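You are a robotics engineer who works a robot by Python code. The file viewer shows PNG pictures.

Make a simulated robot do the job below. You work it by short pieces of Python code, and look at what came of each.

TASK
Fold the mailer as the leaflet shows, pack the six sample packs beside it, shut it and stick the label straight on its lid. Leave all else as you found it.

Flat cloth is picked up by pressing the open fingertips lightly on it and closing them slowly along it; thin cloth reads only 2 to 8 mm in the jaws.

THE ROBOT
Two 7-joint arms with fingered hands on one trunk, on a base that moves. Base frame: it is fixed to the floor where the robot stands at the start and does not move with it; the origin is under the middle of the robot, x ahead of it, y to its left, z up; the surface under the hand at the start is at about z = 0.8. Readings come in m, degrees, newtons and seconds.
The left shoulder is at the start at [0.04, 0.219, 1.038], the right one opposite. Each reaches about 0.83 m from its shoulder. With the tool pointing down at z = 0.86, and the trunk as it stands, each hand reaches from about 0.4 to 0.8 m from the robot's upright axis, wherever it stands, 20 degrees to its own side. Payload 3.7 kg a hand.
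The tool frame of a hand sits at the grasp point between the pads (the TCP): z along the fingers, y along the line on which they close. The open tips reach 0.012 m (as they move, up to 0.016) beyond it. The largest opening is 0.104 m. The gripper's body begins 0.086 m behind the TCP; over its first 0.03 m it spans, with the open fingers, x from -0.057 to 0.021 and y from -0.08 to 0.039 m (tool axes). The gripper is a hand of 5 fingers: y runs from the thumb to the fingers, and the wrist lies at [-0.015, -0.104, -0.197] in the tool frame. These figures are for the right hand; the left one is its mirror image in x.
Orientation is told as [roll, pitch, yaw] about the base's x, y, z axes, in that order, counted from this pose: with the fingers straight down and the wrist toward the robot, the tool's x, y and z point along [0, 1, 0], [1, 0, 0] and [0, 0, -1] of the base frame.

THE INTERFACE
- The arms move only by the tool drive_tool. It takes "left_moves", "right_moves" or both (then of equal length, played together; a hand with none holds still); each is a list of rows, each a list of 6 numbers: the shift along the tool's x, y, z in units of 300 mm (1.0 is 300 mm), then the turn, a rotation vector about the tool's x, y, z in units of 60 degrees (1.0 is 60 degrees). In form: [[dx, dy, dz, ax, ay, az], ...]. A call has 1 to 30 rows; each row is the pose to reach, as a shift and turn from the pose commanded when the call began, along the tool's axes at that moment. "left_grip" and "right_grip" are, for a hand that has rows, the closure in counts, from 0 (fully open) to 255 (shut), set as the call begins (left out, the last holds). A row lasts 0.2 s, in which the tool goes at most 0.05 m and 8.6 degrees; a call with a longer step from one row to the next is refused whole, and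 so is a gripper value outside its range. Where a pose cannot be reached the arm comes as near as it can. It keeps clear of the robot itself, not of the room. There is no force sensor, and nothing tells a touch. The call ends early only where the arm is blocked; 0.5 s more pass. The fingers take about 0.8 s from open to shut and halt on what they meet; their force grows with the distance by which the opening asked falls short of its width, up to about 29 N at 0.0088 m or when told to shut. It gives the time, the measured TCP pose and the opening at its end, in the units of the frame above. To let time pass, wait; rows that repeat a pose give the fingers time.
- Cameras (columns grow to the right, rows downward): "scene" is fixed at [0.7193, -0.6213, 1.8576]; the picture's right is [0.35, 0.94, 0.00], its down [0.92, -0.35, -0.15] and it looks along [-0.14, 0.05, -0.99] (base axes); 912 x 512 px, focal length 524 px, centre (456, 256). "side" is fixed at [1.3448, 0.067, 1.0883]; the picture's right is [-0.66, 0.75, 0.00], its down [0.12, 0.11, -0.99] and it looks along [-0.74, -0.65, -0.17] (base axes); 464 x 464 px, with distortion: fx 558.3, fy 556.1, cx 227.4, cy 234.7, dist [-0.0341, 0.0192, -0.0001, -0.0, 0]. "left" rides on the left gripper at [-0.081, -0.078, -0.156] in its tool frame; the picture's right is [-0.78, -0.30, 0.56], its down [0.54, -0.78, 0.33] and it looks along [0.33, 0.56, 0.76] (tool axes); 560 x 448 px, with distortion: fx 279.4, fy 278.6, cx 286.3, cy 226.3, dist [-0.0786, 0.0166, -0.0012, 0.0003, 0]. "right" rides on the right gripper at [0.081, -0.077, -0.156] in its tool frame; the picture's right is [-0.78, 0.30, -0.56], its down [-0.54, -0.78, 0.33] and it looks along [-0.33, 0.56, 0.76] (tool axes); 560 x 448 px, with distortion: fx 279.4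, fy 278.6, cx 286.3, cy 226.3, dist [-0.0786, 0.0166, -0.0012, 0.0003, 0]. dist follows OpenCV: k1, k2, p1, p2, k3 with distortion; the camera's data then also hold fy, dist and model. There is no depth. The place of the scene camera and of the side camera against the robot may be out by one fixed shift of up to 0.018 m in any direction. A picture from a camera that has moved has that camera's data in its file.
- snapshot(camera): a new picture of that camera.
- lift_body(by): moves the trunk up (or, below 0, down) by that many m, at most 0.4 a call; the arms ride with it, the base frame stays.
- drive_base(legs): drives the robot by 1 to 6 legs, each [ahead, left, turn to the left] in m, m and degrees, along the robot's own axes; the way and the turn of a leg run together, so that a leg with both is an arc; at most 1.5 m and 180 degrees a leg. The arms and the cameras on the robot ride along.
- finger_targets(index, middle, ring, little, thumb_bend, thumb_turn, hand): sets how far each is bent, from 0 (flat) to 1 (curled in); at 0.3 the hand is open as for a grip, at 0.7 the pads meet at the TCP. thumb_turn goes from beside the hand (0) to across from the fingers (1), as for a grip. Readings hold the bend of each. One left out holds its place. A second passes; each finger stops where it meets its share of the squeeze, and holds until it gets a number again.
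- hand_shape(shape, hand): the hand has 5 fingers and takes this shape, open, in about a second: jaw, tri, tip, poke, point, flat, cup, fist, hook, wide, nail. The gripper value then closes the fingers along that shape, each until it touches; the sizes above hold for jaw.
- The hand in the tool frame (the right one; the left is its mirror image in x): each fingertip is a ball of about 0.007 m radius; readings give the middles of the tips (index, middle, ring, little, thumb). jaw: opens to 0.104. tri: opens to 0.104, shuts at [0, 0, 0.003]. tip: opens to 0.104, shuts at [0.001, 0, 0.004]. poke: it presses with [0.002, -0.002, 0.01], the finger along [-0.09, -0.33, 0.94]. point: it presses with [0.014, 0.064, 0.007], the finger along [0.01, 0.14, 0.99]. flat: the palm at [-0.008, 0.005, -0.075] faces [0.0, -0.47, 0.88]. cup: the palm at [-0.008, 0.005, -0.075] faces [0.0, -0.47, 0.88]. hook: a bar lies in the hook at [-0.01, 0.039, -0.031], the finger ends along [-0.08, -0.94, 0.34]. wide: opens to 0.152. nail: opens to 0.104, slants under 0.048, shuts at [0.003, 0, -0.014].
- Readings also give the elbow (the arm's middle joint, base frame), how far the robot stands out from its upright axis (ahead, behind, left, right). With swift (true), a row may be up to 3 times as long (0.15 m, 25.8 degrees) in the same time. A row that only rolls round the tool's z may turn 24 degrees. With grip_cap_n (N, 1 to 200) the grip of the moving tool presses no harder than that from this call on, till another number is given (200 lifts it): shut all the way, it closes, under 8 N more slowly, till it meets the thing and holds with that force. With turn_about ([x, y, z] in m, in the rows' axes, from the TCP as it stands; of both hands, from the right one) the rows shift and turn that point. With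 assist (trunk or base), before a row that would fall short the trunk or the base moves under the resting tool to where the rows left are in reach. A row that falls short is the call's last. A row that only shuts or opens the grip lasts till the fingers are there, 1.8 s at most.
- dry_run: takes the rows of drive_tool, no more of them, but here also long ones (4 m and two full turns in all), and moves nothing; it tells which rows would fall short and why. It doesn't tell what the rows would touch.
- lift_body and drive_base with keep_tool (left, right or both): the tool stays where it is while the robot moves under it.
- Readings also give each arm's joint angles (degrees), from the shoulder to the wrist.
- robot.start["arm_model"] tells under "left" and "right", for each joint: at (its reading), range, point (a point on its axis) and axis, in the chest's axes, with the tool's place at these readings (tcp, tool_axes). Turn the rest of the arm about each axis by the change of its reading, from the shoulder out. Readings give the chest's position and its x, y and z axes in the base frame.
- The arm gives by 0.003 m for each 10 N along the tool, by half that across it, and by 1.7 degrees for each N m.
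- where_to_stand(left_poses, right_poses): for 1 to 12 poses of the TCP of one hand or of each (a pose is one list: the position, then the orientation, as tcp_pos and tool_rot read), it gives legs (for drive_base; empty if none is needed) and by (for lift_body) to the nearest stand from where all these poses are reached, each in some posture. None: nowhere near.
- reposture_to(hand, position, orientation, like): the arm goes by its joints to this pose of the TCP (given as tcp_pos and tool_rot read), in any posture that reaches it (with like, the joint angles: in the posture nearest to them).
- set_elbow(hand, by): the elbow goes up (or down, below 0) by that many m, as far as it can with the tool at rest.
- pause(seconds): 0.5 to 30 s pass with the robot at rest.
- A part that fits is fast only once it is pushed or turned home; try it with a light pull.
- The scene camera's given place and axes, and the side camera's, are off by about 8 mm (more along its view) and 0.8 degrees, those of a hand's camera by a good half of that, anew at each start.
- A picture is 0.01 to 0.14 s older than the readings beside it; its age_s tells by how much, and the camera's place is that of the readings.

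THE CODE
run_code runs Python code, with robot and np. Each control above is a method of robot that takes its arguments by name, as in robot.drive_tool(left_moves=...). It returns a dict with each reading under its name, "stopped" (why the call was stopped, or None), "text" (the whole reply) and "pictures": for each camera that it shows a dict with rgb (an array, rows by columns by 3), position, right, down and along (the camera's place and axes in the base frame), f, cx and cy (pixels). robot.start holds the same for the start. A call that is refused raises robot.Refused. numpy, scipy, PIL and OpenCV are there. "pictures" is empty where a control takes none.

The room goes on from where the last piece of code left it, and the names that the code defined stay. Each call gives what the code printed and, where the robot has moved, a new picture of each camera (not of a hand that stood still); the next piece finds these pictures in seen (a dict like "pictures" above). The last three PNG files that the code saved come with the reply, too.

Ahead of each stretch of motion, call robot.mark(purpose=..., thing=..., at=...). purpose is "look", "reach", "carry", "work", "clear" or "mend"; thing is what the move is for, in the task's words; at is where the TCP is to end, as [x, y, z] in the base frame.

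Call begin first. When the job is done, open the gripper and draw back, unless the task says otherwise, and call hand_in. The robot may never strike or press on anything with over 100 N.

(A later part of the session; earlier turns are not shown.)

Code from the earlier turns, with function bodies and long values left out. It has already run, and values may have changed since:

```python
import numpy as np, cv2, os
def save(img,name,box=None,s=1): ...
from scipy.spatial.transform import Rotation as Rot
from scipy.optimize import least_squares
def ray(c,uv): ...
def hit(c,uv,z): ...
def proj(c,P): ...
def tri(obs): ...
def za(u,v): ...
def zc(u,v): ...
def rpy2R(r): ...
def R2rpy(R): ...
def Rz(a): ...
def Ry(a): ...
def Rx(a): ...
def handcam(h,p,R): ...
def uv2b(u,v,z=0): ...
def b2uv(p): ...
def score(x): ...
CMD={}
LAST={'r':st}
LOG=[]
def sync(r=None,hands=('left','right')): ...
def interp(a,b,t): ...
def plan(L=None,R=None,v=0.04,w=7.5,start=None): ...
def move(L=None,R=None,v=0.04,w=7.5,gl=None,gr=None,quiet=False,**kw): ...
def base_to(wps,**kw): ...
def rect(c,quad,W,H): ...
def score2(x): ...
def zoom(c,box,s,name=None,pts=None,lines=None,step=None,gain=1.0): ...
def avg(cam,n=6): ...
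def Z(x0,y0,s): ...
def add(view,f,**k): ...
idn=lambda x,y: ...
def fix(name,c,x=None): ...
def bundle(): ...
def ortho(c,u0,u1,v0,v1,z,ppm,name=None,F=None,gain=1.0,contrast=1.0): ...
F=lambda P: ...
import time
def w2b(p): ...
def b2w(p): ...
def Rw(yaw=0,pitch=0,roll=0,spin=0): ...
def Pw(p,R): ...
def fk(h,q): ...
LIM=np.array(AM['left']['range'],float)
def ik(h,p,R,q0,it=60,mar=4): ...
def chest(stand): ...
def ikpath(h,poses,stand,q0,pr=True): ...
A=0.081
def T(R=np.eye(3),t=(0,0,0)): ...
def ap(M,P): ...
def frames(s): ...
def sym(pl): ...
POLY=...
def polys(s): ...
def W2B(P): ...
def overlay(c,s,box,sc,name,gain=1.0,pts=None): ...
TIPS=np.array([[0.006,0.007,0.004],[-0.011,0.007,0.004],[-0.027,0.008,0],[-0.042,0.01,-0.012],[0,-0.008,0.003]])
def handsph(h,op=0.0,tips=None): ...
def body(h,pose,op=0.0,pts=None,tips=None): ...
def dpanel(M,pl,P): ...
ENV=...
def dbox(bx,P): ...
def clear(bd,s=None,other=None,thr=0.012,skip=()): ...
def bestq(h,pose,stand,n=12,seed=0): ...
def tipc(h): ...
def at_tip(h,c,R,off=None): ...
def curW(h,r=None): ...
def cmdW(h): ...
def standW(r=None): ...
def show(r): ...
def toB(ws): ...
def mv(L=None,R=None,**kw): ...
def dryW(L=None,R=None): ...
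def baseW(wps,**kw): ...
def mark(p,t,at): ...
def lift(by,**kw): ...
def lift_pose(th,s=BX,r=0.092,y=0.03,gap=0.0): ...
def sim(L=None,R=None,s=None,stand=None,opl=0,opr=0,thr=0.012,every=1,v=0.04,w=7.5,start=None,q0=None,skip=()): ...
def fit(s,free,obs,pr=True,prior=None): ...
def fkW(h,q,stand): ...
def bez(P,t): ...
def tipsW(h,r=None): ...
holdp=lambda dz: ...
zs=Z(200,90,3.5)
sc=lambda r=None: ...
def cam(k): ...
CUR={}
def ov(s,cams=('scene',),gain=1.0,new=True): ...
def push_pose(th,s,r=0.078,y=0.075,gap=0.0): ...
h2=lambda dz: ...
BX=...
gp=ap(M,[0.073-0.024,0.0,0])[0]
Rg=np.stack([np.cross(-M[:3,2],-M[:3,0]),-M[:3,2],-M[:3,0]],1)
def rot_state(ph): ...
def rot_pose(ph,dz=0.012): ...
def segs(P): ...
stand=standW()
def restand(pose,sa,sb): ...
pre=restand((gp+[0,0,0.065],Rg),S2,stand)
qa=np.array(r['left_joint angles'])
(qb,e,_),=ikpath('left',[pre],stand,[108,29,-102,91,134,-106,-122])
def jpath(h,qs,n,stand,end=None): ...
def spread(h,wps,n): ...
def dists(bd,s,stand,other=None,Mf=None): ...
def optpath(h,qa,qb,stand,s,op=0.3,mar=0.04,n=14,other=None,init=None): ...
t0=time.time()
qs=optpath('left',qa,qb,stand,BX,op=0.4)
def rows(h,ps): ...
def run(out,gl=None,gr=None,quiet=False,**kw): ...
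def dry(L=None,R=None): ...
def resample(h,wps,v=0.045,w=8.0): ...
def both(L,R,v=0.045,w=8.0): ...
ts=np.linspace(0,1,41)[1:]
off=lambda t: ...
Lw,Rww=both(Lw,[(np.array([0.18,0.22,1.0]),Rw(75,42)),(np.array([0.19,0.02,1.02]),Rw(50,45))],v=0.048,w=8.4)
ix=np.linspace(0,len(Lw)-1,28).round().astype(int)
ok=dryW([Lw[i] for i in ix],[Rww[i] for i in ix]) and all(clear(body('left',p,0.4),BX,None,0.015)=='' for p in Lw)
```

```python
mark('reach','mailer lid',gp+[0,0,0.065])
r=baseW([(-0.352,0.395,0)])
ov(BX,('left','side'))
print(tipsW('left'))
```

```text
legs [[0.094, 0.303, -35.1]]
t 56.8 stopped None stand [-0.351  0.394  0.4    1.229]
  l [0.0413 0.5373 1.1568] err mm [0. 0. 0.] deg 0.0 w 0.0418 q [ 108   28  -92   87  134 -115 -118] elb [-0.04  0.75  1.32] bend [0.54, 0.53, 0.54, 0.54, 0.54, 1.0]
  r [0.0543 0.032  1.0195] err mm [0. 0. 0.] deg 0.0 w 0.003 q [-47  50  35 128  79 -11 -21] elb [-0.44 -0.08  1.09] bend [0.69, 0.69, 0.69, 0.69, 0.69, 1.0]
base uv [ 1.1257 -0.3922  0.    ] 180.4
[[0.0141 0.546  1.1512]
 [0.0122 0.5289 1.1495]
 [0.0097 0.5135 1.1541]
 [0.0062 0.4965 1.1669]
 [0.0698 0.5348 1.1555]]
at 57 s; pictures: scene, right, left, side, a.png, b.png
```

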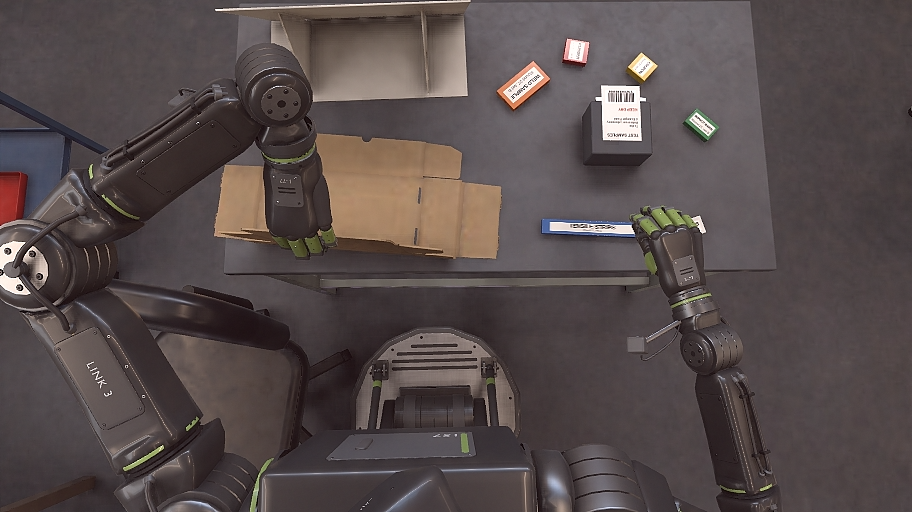

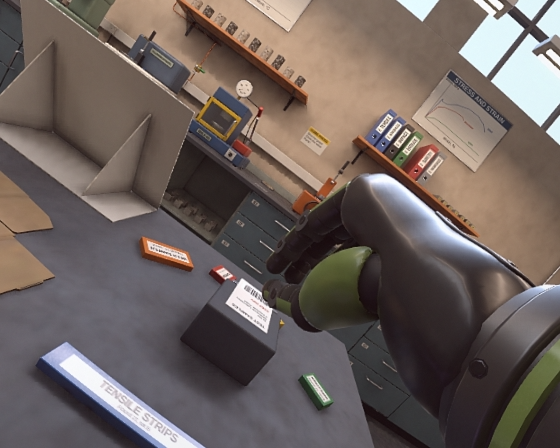

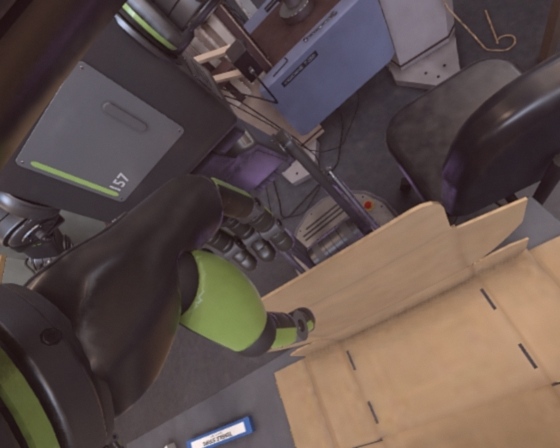

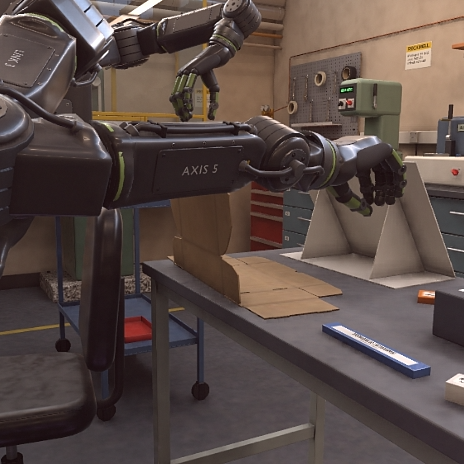

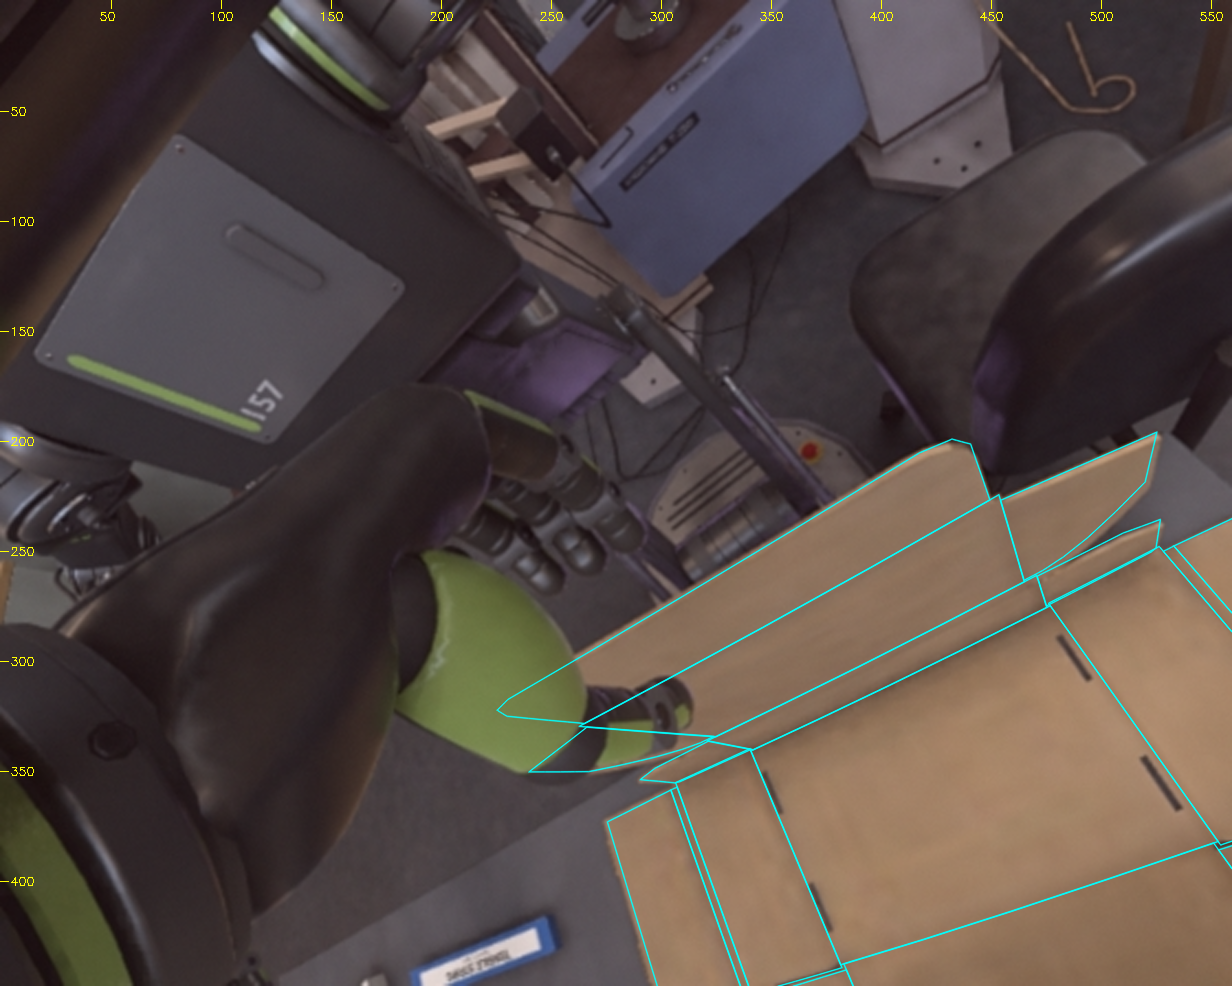

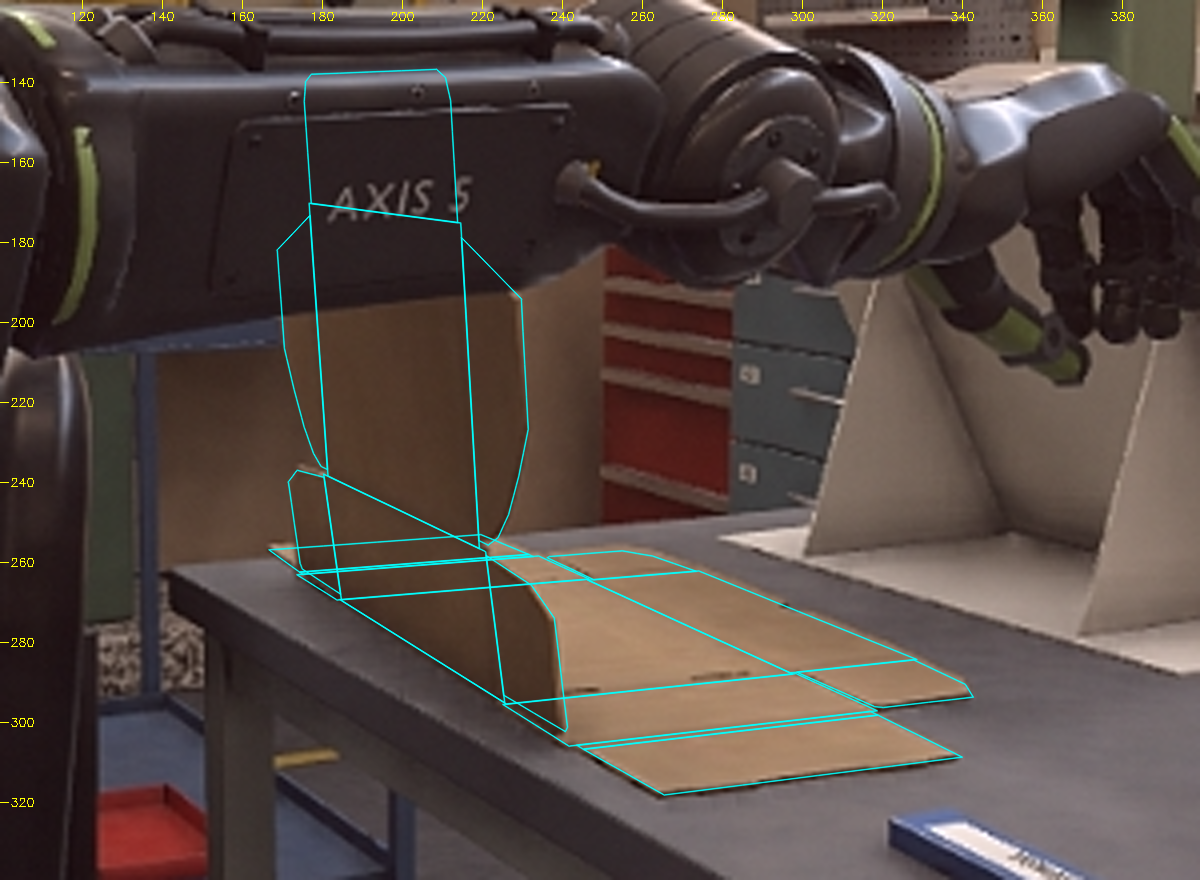

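```python
G=[(gp+[-0.002,0,0.035],Rg),(gp+[0,0,-0.002],Rg)]
ok=dryW(G+[rot_pose(p) for p in np.linspace(0,185.3,24)])
if ok:
    mark('reach','mailer lid',gp)
    mv(G,v=0.025)
    r=mv([G[-1]],gl=255,grip_cap_n=20)
    mark('carry','mailer',rot_pose(185.3,0)[0])
    r=mv([rot_pose(p,0.010) for p in (0,5,10,20,30,38,45)],v=0.014,w=5)
    ov(rot_state(45),('scene','side'))
```

```text
DRY: every row is in reach
t 58.0 stopped None stand [-0.351  0.394  0.4    1.23 ]
  l [0.0267 0.5374 1.0887] err mm [-1.7 -1.5 -0.1] deg 0.3 w 0.0418 q [ 104   31  -98   94  130 -106 -120] elb [-0.04  0.76  1.3 ] bend [0.54, 0.53, 0.54, 0.54, 0.54, 1.0]
  r [0.0537 0.0325 1.0213] err mm [-0.6  0.5  1.8] deg 0.0 w 0.003 q [-47  50  36 128  79 -11 -21] elb [-0.44 -0.07  1.09] bend [0.69, 0.69, 0.69, 0.69, 0.69, 1.0]
t 60.5 stopped None stand [-0.351  0.394  0.4    1.23 ]
  l [0.0251 0.5383 1.0886] err mm [-3.3 -0.6 -0.2] deg 0.4 w 0.0 q [ 104   31  -98   95  130 -106 -120] elb [-0.04  0.76  1.3 ] bend [0.7, 0.71, 0.71, 0.72, 0.7, 1.0]
  r [0.054  0.0324 1.0209] err mm [-0.4  0.4  1.4] deg 0.0 w 0.003 q [-47  50  36 128  79 -11 -21] elb [-0.44 -0.07  1.09] bend [0.69, 0.69, 0.69, 0.69, 0.69, 1.0]
t 63.7 stopped None stand [-0.351  0.393  0.4    1.228]
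  l [0.0081 0.3958 1.1014] err mm [-1.1 -1.7  0.6] deg 0.2 w 0.0 q [ 109   22 -100   95  139  -75  -75] elb [-0.03  0.72  1.32] bend [0.69, 0.71, 0.71, 0.72, 0.7, 1.0]
  r [0.0542 0.032  1.0194] err mm [-0.1  0.1 -0.1] deg 0.0 w 0.003 q [-47  50  36 128  79 -12 -21] elb [-0.44 -0.07  1.08] bend [0.69, 0.69, 0.69, 0.69, 0.69, 1.0]
at 64 s; pictures: scene, left, side, a.png, b.png
```

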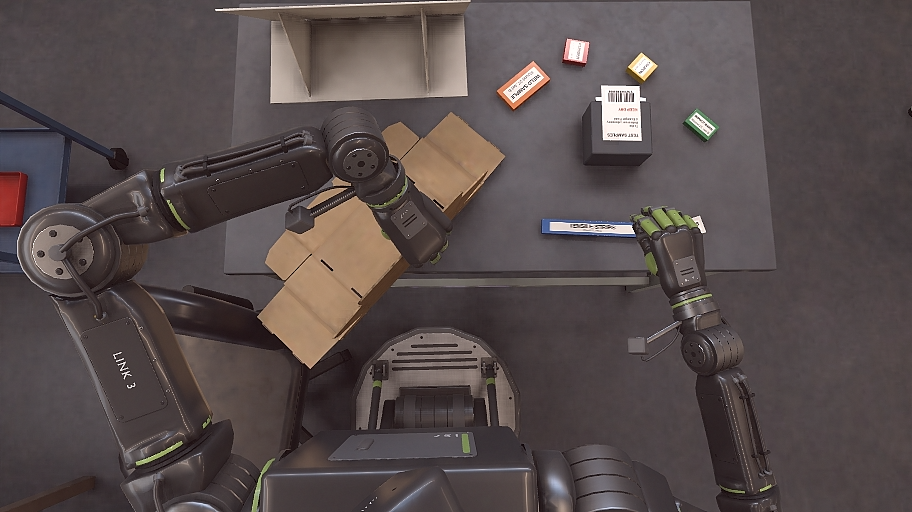

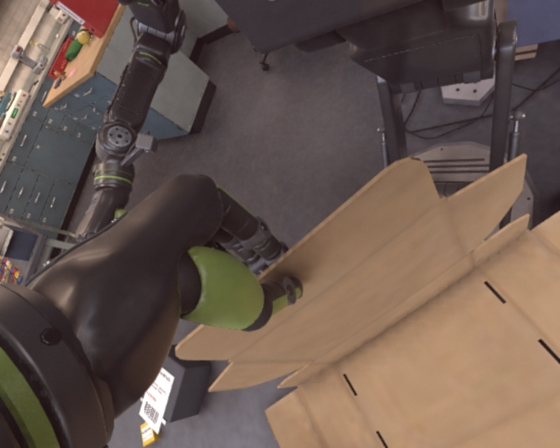

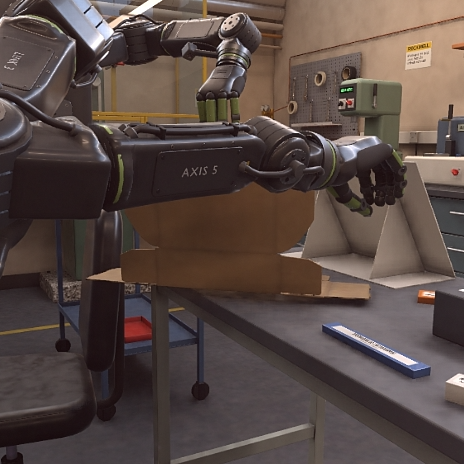

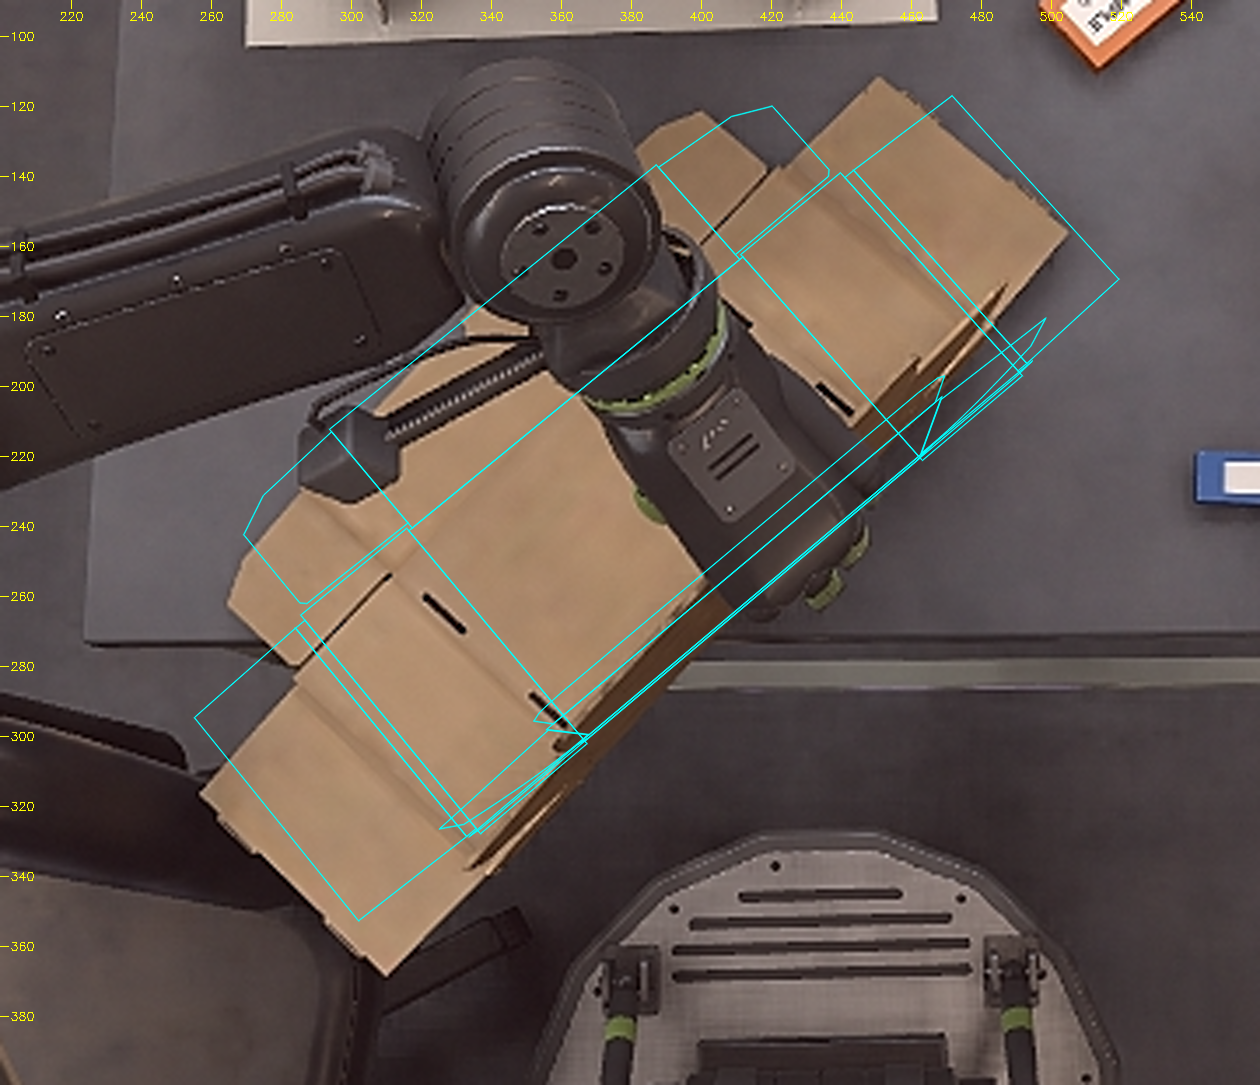

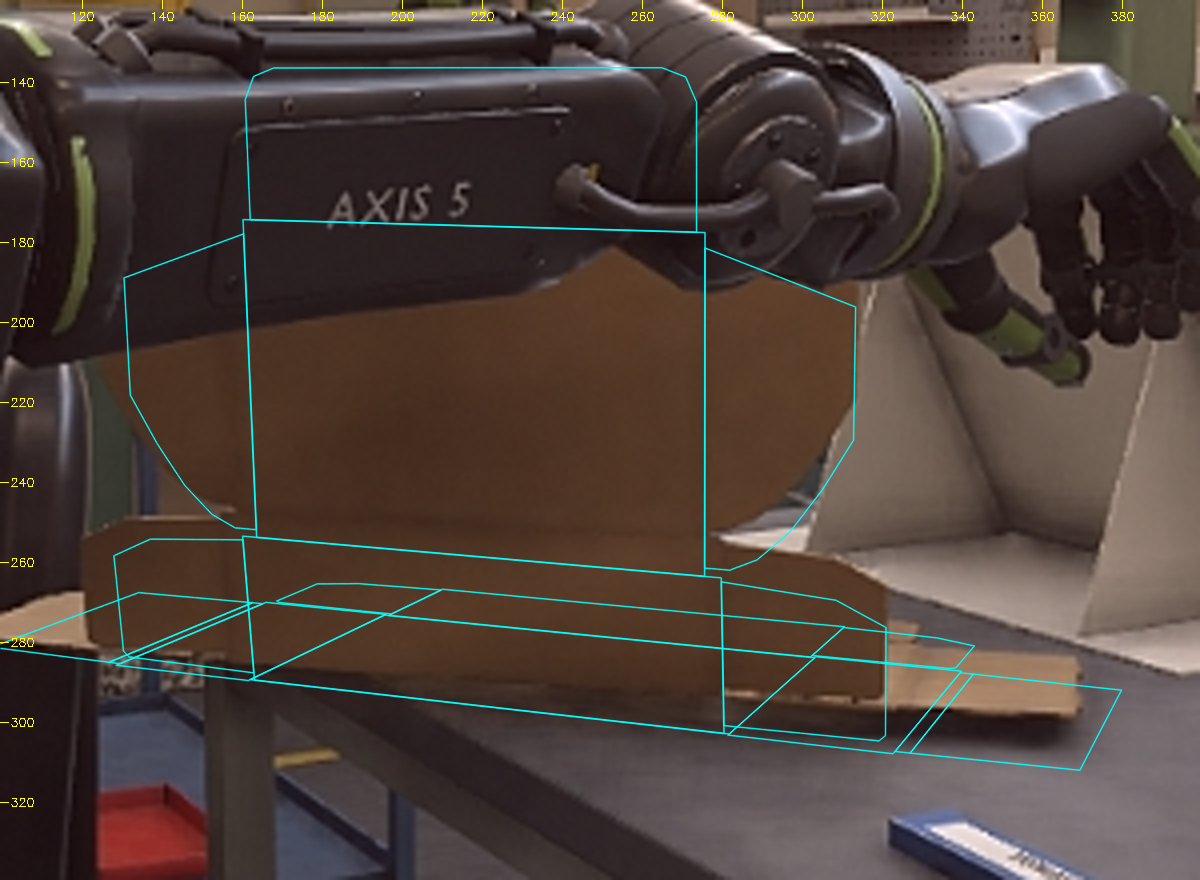

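```python
c=CUR['scene']
def flapobs(c,pl):
    k=[('iL',(.076,.076)),('iL',(.076,-.076)),('iR',(.076,.076)),('iR',(.076,-.076))]
    return [(c,a_,b_,zs(*p)) for (a_,b_),p in zip(k,pl) if p is not None]
s1=fit(dict(rot_state(53),z=0.811),['X','Y','yaw'],flapobs(c,[(880,77),(1069,232),(387,975),(199,794)]))
def carry_pose(s0,p0,s,dz=0):
    G=frames(dict(s,z=s0['z']))['base']@np.linalg.inv(frames(s0)['base']);return (ap(G,p0[0])[0]+[0,0,dz],G[:3,:3]@p0[1])
p0=cmdW('left');ph0=s1['yaw']-BX['yaw']
CP=np.array([(ph0,s1['X'],s1['Y']),(66,0.055,0.465),(80,0.04,0.46),(115,0.04,0.47),(150,0.055,0.485),(185.1,0.055,0.482)])
path=[carry_pose(s1,p0,rot_state(p)) for p in np.linspace(ph0,160,19)[1:]]
if dryW(path+[carry_pose(s1,p0,rot_state(185.1))]):
    r=mv(path,v=0.02,w=6.5)
    ov(rot_state(160),('scene','side'))
```

```text
{'X': 0.0801, 'Y': 0.4767, 'yaw': 227.2} res [0.4 1.8 1.  0.5]
DRY: every row is in reach
t 67.8 stopped None stand [-0.351  0.394  0.4    1.23 ]
  l [0.1501 0.4414 1.1012] err mm [-1.9  0.7  0.4] deg 0.4 w 0.0 q [ 131   22 -130  102  103  -37   40] elb [-0.08  0.72  1.42] bend [0.7, 0.71, 0.71, 0.72, 0.7, 1.0]
  r [0.0543 0.0324 1.0194] err mm [-0.   0.4 -0.1] deg 0.1 w 0.003 q [-47  50  35 128  79 -11 -21] elb [-0.44 -0.07  1.08] bend [0.69, 0.69, 0.69, 0.69, 0.69, 1.0]
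at 68 s; pictures: scene, left, side, a.png, b.png
```

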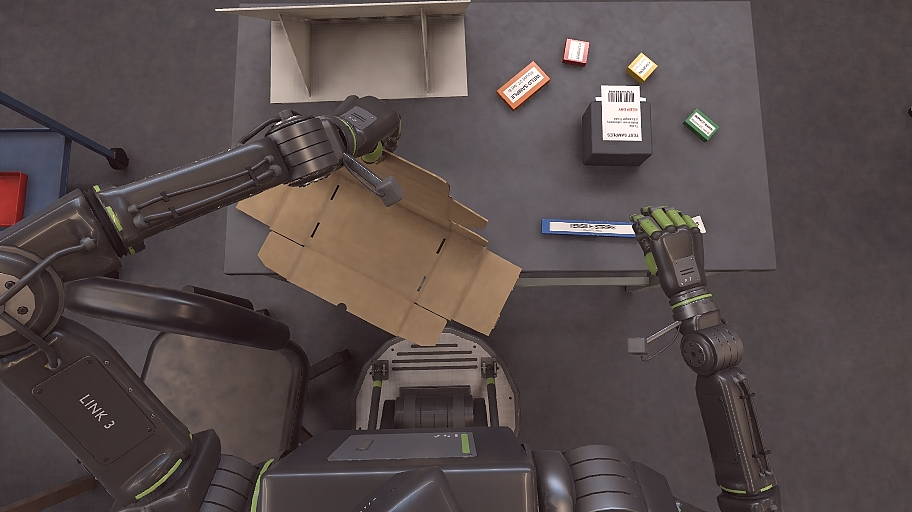

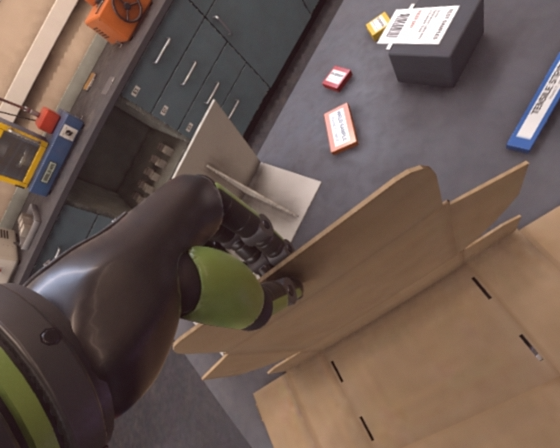

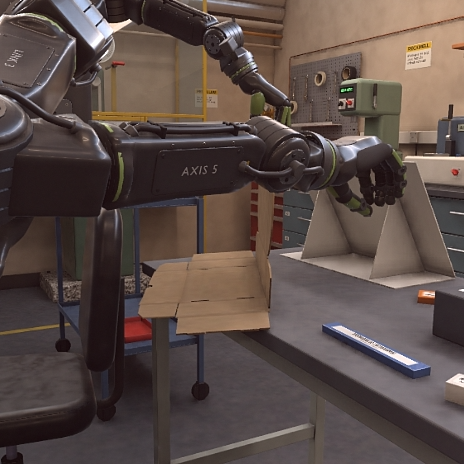

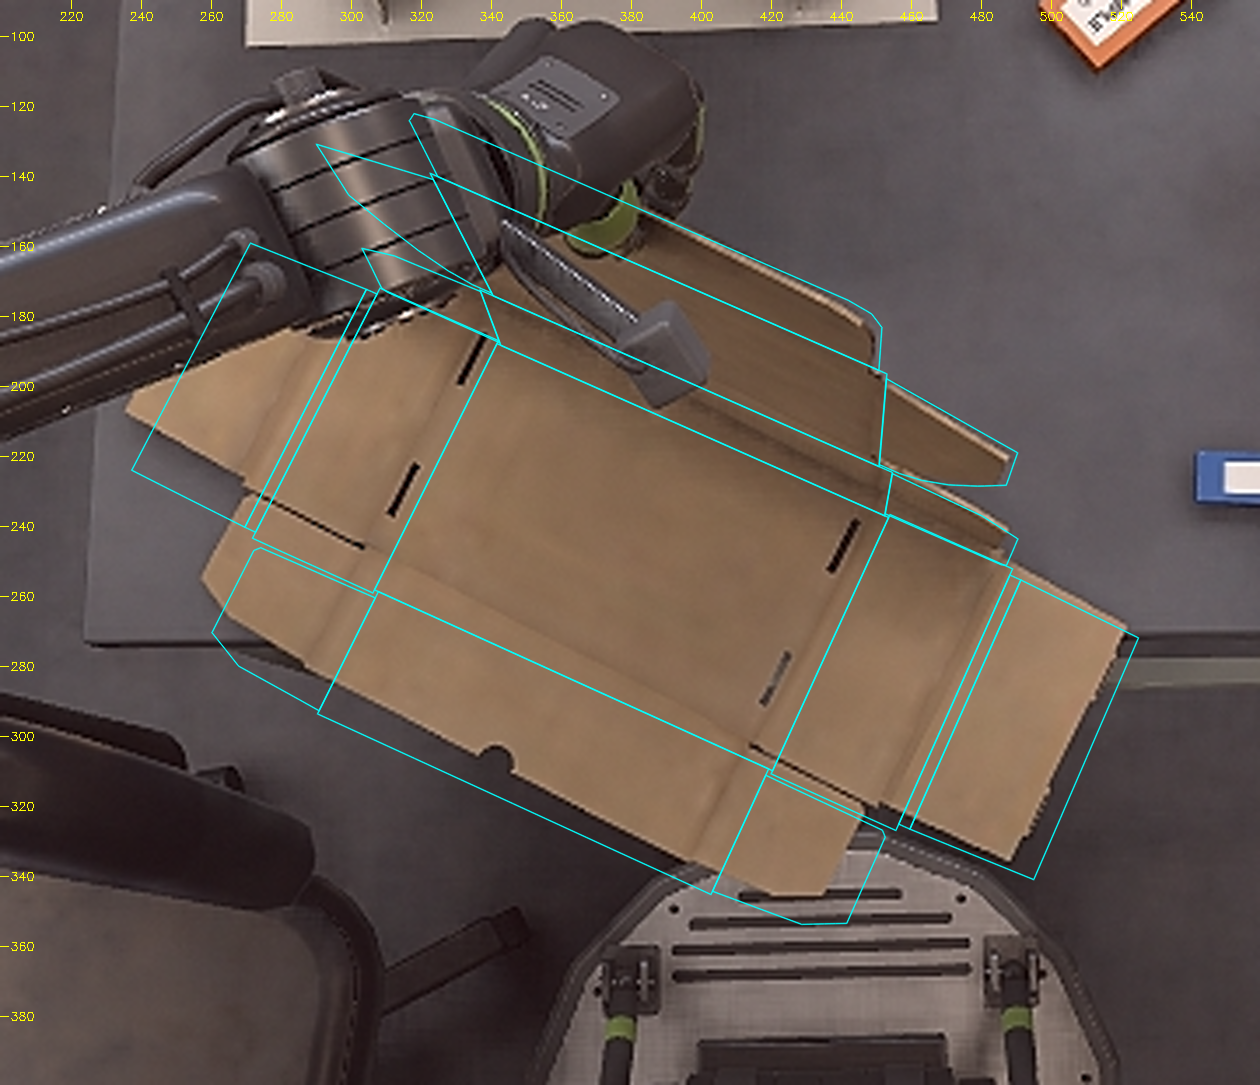

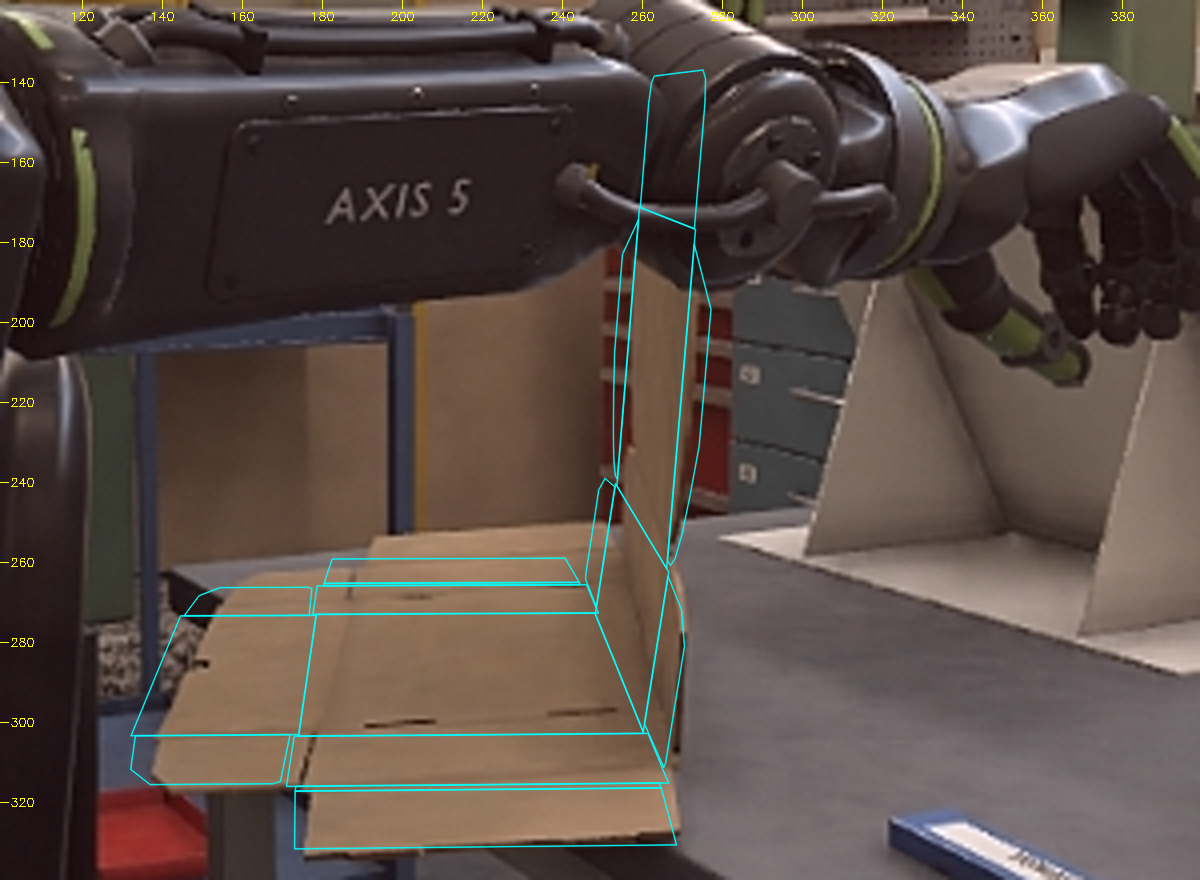

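```python
c=CUR['scene']
s2=fit(dict(rot_state(158),z=0.808),['X','Y','yaw'],flapobs(c,[None,(124,410),(1127,627),(1010,861)])+[(c,'base',(-A,0.1265),zs(364,548)),(c,'base',(-A,-0.1265),zs(750,745))])
p0=cmdW('left')
fin=dict(BX,X=0.056,Y=0.478,yaw=360)
path=[carry_pose(s2,p0,dict(fin,X=s2['X']+(fin['X']-s2['X'])*t,Y=s2['Y']+(fin['Y']-s2['Y'])*t**2,yaw=s2['yaw']+(360-s2['yaw'])*t),-0.0115*max(0,t-0.6)/0.4) for t in np.linspace(0,1,8)[1:]]
r=mv(path,v=0.016,w=5)
ov(fin,('scene','side'))
```

```text
{'X': 0.067, 'Y': 0.4943, 'yaw': 334.4} res [63.   2.8  0.8  5.8  1.3]
t 69.6 stopped None stand [-0.352  0.393  0.4    1.229]
  l [0.1535 0.4662 1.0899] err mm [-2.3 -0.1  0.6] deg 0.3 w 0.0 q [ 128   23 -126  105   86  -52   76] elb [-0.07  0.73  1.41] bend [0.7, 0.71, 0.71, 0.72, 0.7, 1.0]
  r [0.0543 0.0322 1.0196] err mm [-0.1  0.2  0.1] deg 0.0 w 0.003 q [-47  50  36 128  79 -12 -21] elb [-0.44 -0.08  1.08] bend [0.69, 0.69, 0.69, 0.69, 0.69, 1.0]
at 70 s; pictures: scene, left, side, a.png, b.png
```

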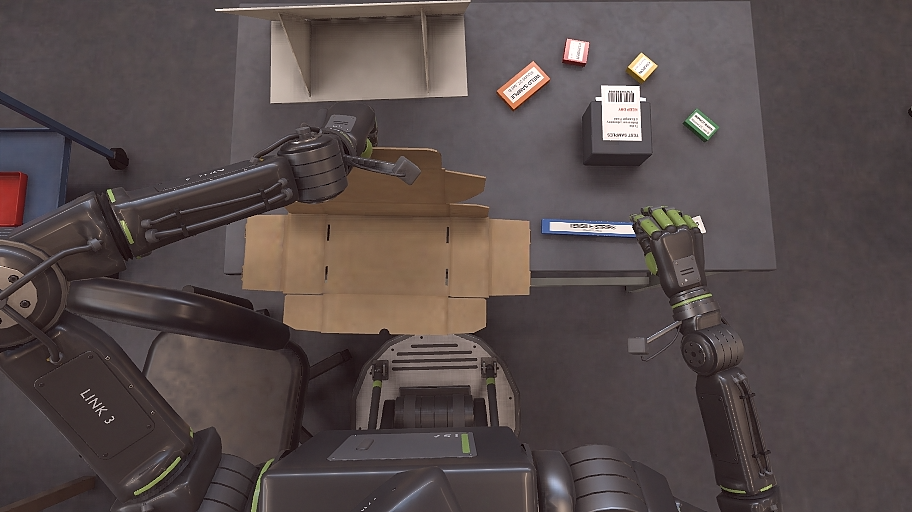

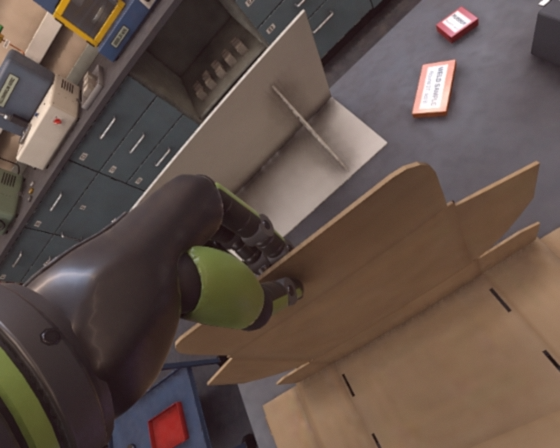

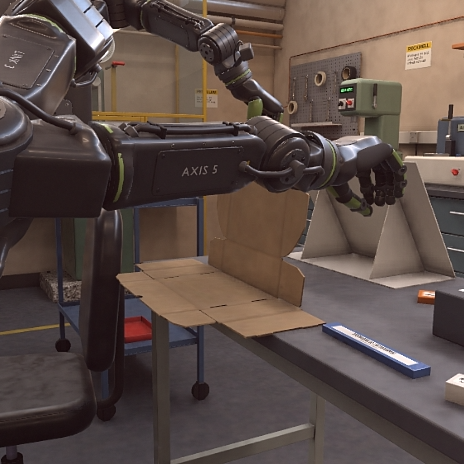

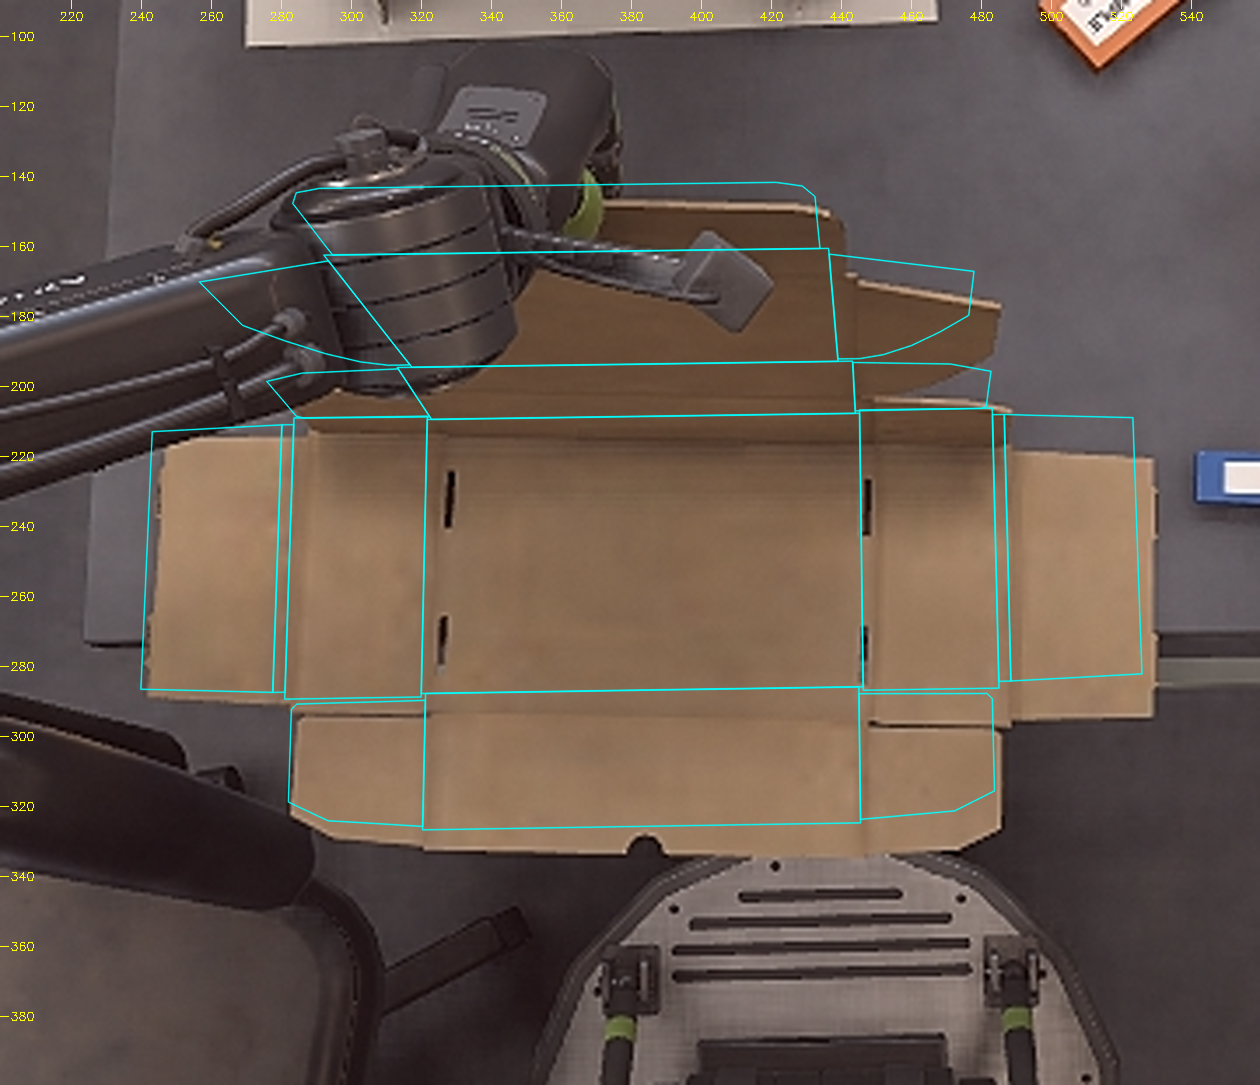

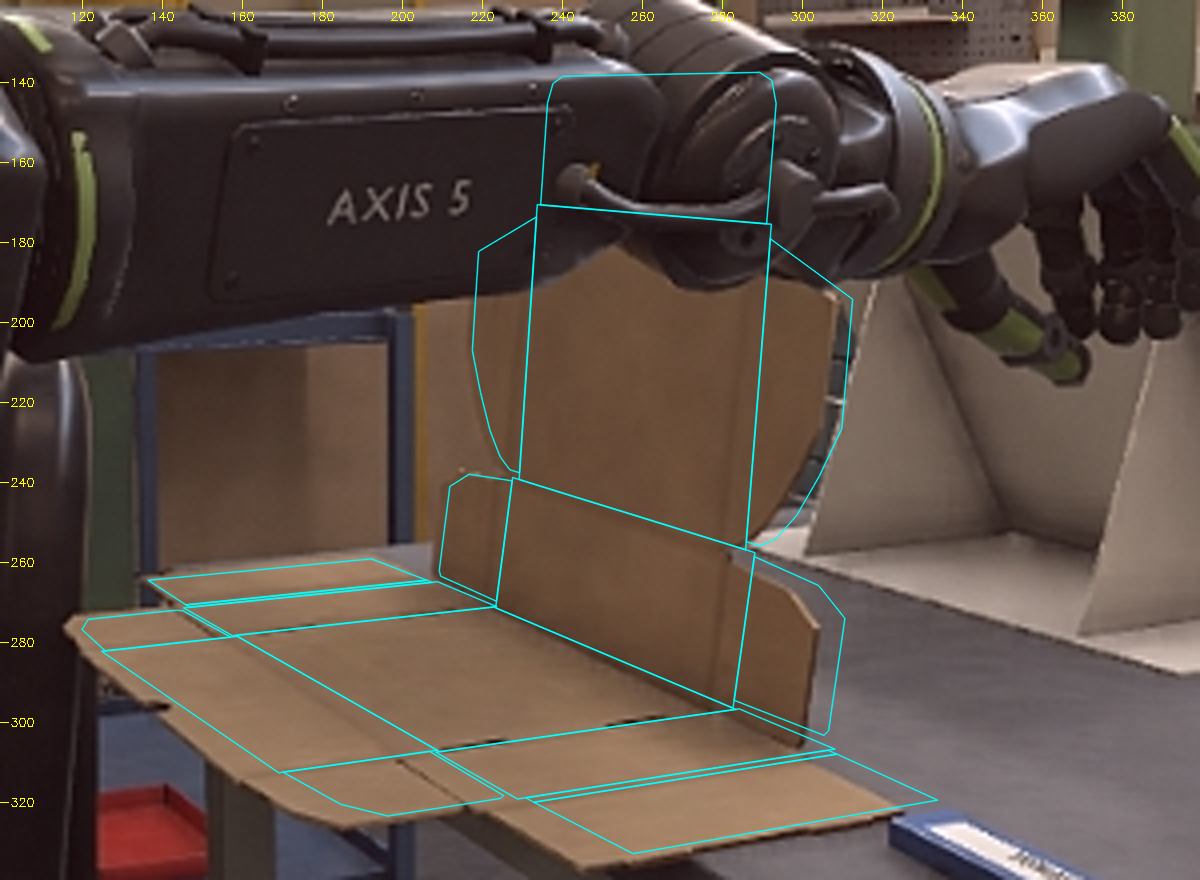

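```python
c=CUR['scene']
BX=fit(dict(fin,z=0.805),['X','Y','yaw'],flapobs(c,[None,None,(1153,459),(1153,716)])+[(c,'iL',(.076,.076),zs(145,697)),(c,'base',(-A,0.1265),zs(424,714)),(c,'base',(-A,-0.1265),zs(870,723))])
def contact_pose(h,s,panel,xy,R,side=-1,gap=0.0,op=0.0,anchor=None,tips=None):
    "hand with orientation R, fingertips over xy of the panel, just touching it from the given side"
    M=frames(s)[panel];S_,tag=handsph(h,op,tips);an=tipc(h) if anchor is None else np.array(anchor)
    rel=(S_[:,:3]-an)@R.T
    for d in np.arange(0.07,-0.03,-0.0005):
        cpt=ap(M,[xy[0],xy[1],side*d])[0]
        if (dpanel(M,POLY[panel],cpt+rel)-S_[:,3]).min()<=gap: break
    return (cpt-R@an,R)
def holdpose(h,s,ab,R,dz=0.0):
    tp=TIPS*np.array([1 if h=='right' else -1,1,1]);w=tp@R.T;i=np.argmin(w[:,2])
    c_=ap(frames(s)['base'],[ab[0],ab[1],0])[0];p=c_-R@np.array([0,0,0.004]);p[2]=0.8128+dz-w[i,2];return (p,R)
Fp=lambda th,gap=0.0:contact_pose('right',dict(BX,F=th),'F',(0.058,0.015),Rw(yaw=25,pitch=78-0.26*max(th,0),spin=70),gap=gap)
hl=lambda dz:holdpose('left',BX,(0.014,-0.01),Rw(yaw=-80,pitch=10),dz)
stand=standW()
(ql,e,pl),=ikpath('left',[hl(0)],stand,[60,60,-50,90,90,-60,-20]);bl=body('left',hl(0),0,pl)
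qr=[-10,20,-20,110,100,30,-10]
for th in(0,20,45,70,90,110,125,138):
    ps=Fp(th);(qr,e,pr),=ikpath('right',[ps],stand,qr);s=dict(BX,F=th)
    print('    R',clear(body('right',ps,0,pr),s,bl,0.015),'| L',clear(bl,s,None,0.02,('table','base')))
```

```text
{'X': 0.0403, 'Y': 0.4709, 'yaw': 358.0} res [0.8 0.9 1.  1.7 0.7]
[0.054 0.461 0.817] err 0.000 [ 38  41 -65  98  83 -45 -44] elb [-0.15  0.81  1.04] wr [0.04 0.6  0.99]
[-0.104  0.463  0.773] err 0.000 [-22  -9 -53  61  53  79  10] elb [-0.42  0.24  0.94] wr [-0.33  0.46  0.77]
    R F/tip:12 F/fing:0 | L chair/fore:-27 K/tip:19 K/fing:19
[-0.11   0.464  0.803] err 0.000 [-27  -6 -55  76  57  73  -2] elb [-0.44  0.22  0.95] wr [-0.33  0.46  0.81]
    R F/tip:5 F/fing:0 | L chair/fore:-27 K/tip:19 K/fing:19
[-0.1    0.463  0.835] err 0.000 [-31  -5 -55  90  64  67 -18] elb [-0.46  0.22  0.95] wr [-0.32  0.46  0.87]
    R F/tip:1 F/fing:0 | L chair/fore:-27 K/tip:19 K/fing:19
[-0.079  0.463  0.858] err 0.000 [-31  -7 -55  99  73  62 -35] elb [-0.46  0.23  0.96] wr [-0.3   0.46  0.91]
    R F/tip:0 F/fing:3 | L chair/fore:-27 K/tip:19 K/fing:19
[-0.058  0.462  0.866] err 0.000 [-29  -9 -55 103  82  62 -47] elb [-0.45  0.24  0.95] wr [-0.27  0.47  0.94]
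    R F/tip:0 F/fing:8 | L chair/fore:-27 K/tip:19 K/fing:19
[-0.035  0.462  0.866] err 0.000 [-25 -10 -54 104  91  65 -58] elb [-0.43  0.25  0.94] wr [-0.24  0.47  0.96]
    R F/tip:0 F/fing:12 | L chair/fore:-27 K/tip:19 K/fing:19
[-0.019  0.461  0.861] err 0.000 [-20 -10 -54 104  98  69 -64] elb [-0.41  0.25  0.94] wr [-0.22  0.47  0.96]
    R F/tip:0 F/fing:14 | L chair/fore:-27 K/tip:19 K/fing:19
[-0.009  0.461  0.855] err 0.000 [-16 -10 -55 103 104  73 -68] elb [-0.39  0.25  0.93] wr [-0.2   0.47  0.97]
    R F/tip:0 | L chair/fore:-27 F/thumb:15 K/tip:19 K/fing:19
at 70 s; pictures: none, as the robot has not moved
```

```python
ENV['chair']=([-0.16,0.74,0.5],[-0.05,1.1,0.96])
p0,R_=cmdW('left')
mark('clear','mailer lid',p0+[0,0,0.055])
r=mv([(p0,R_),(p0,R_),(p0+[0,0,0.055],R_)],gl=170,grip_cap_n=200,v=0.03)
mark('reach','mailer',hl(0)[0])
r=baseW([(-0.435,0.335,0)])
ov(dict(BX,K=82),('scene','side','left'))
```

```text
t 71.9 stopped None stand [-0.353  0.393  0.4    1.229]
  l [0.1529 0.4658 1.1457] err mm [-2.9 -0.5  1.4] deg 0.4 w 0.0343 q [ 132   25 -122  102   94  -57   68] elb [-0.09  0.74  1.42] bend [0.56, 0.57, 0.57, 0.57, 0.57, 1.0]
  r [0.0541 0.0322 1.0195] err mm [-0.2  0.2  0. ] deg 0.0 w 0.003 q [-47  50  36 128  79 -12 -21] elb [-0.44 -0.08  1.08] bend [0.69, 0.69, 0.69, 0.69, 0.69, 1.0]
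legs [[-0.081, -0.057, -0.4]]
t 73.6 stopped None stand [-0.433  0.336  0.2    1.228]
  l [0.0721 0.4047 1.1469] err mm [0. 0. 0.] deg 0.0 w 0.0343 q [ 132   25 -122  102   94  -57   68] elb [-0.17  0.68  1.42] bend [0.56, 0.57, 0.57, 0.57, 0.57, 1.0]
  r [-0.0296 -0.0289  1.0208] err mm [0. 0. 0.] deg 0.0 w 0.003 q [-47  50  36 128  79 -12 -21] elb [-0.52 -0.13  1.09] bend [0.69, 0.69, 0.69, 0.69, 0.69, 1.0]
base uv [ 1.2032 -0.339   0.    ] 180.2
at 74 s; pictures: scene, right, left, side, a.png, b.png, c.png
```

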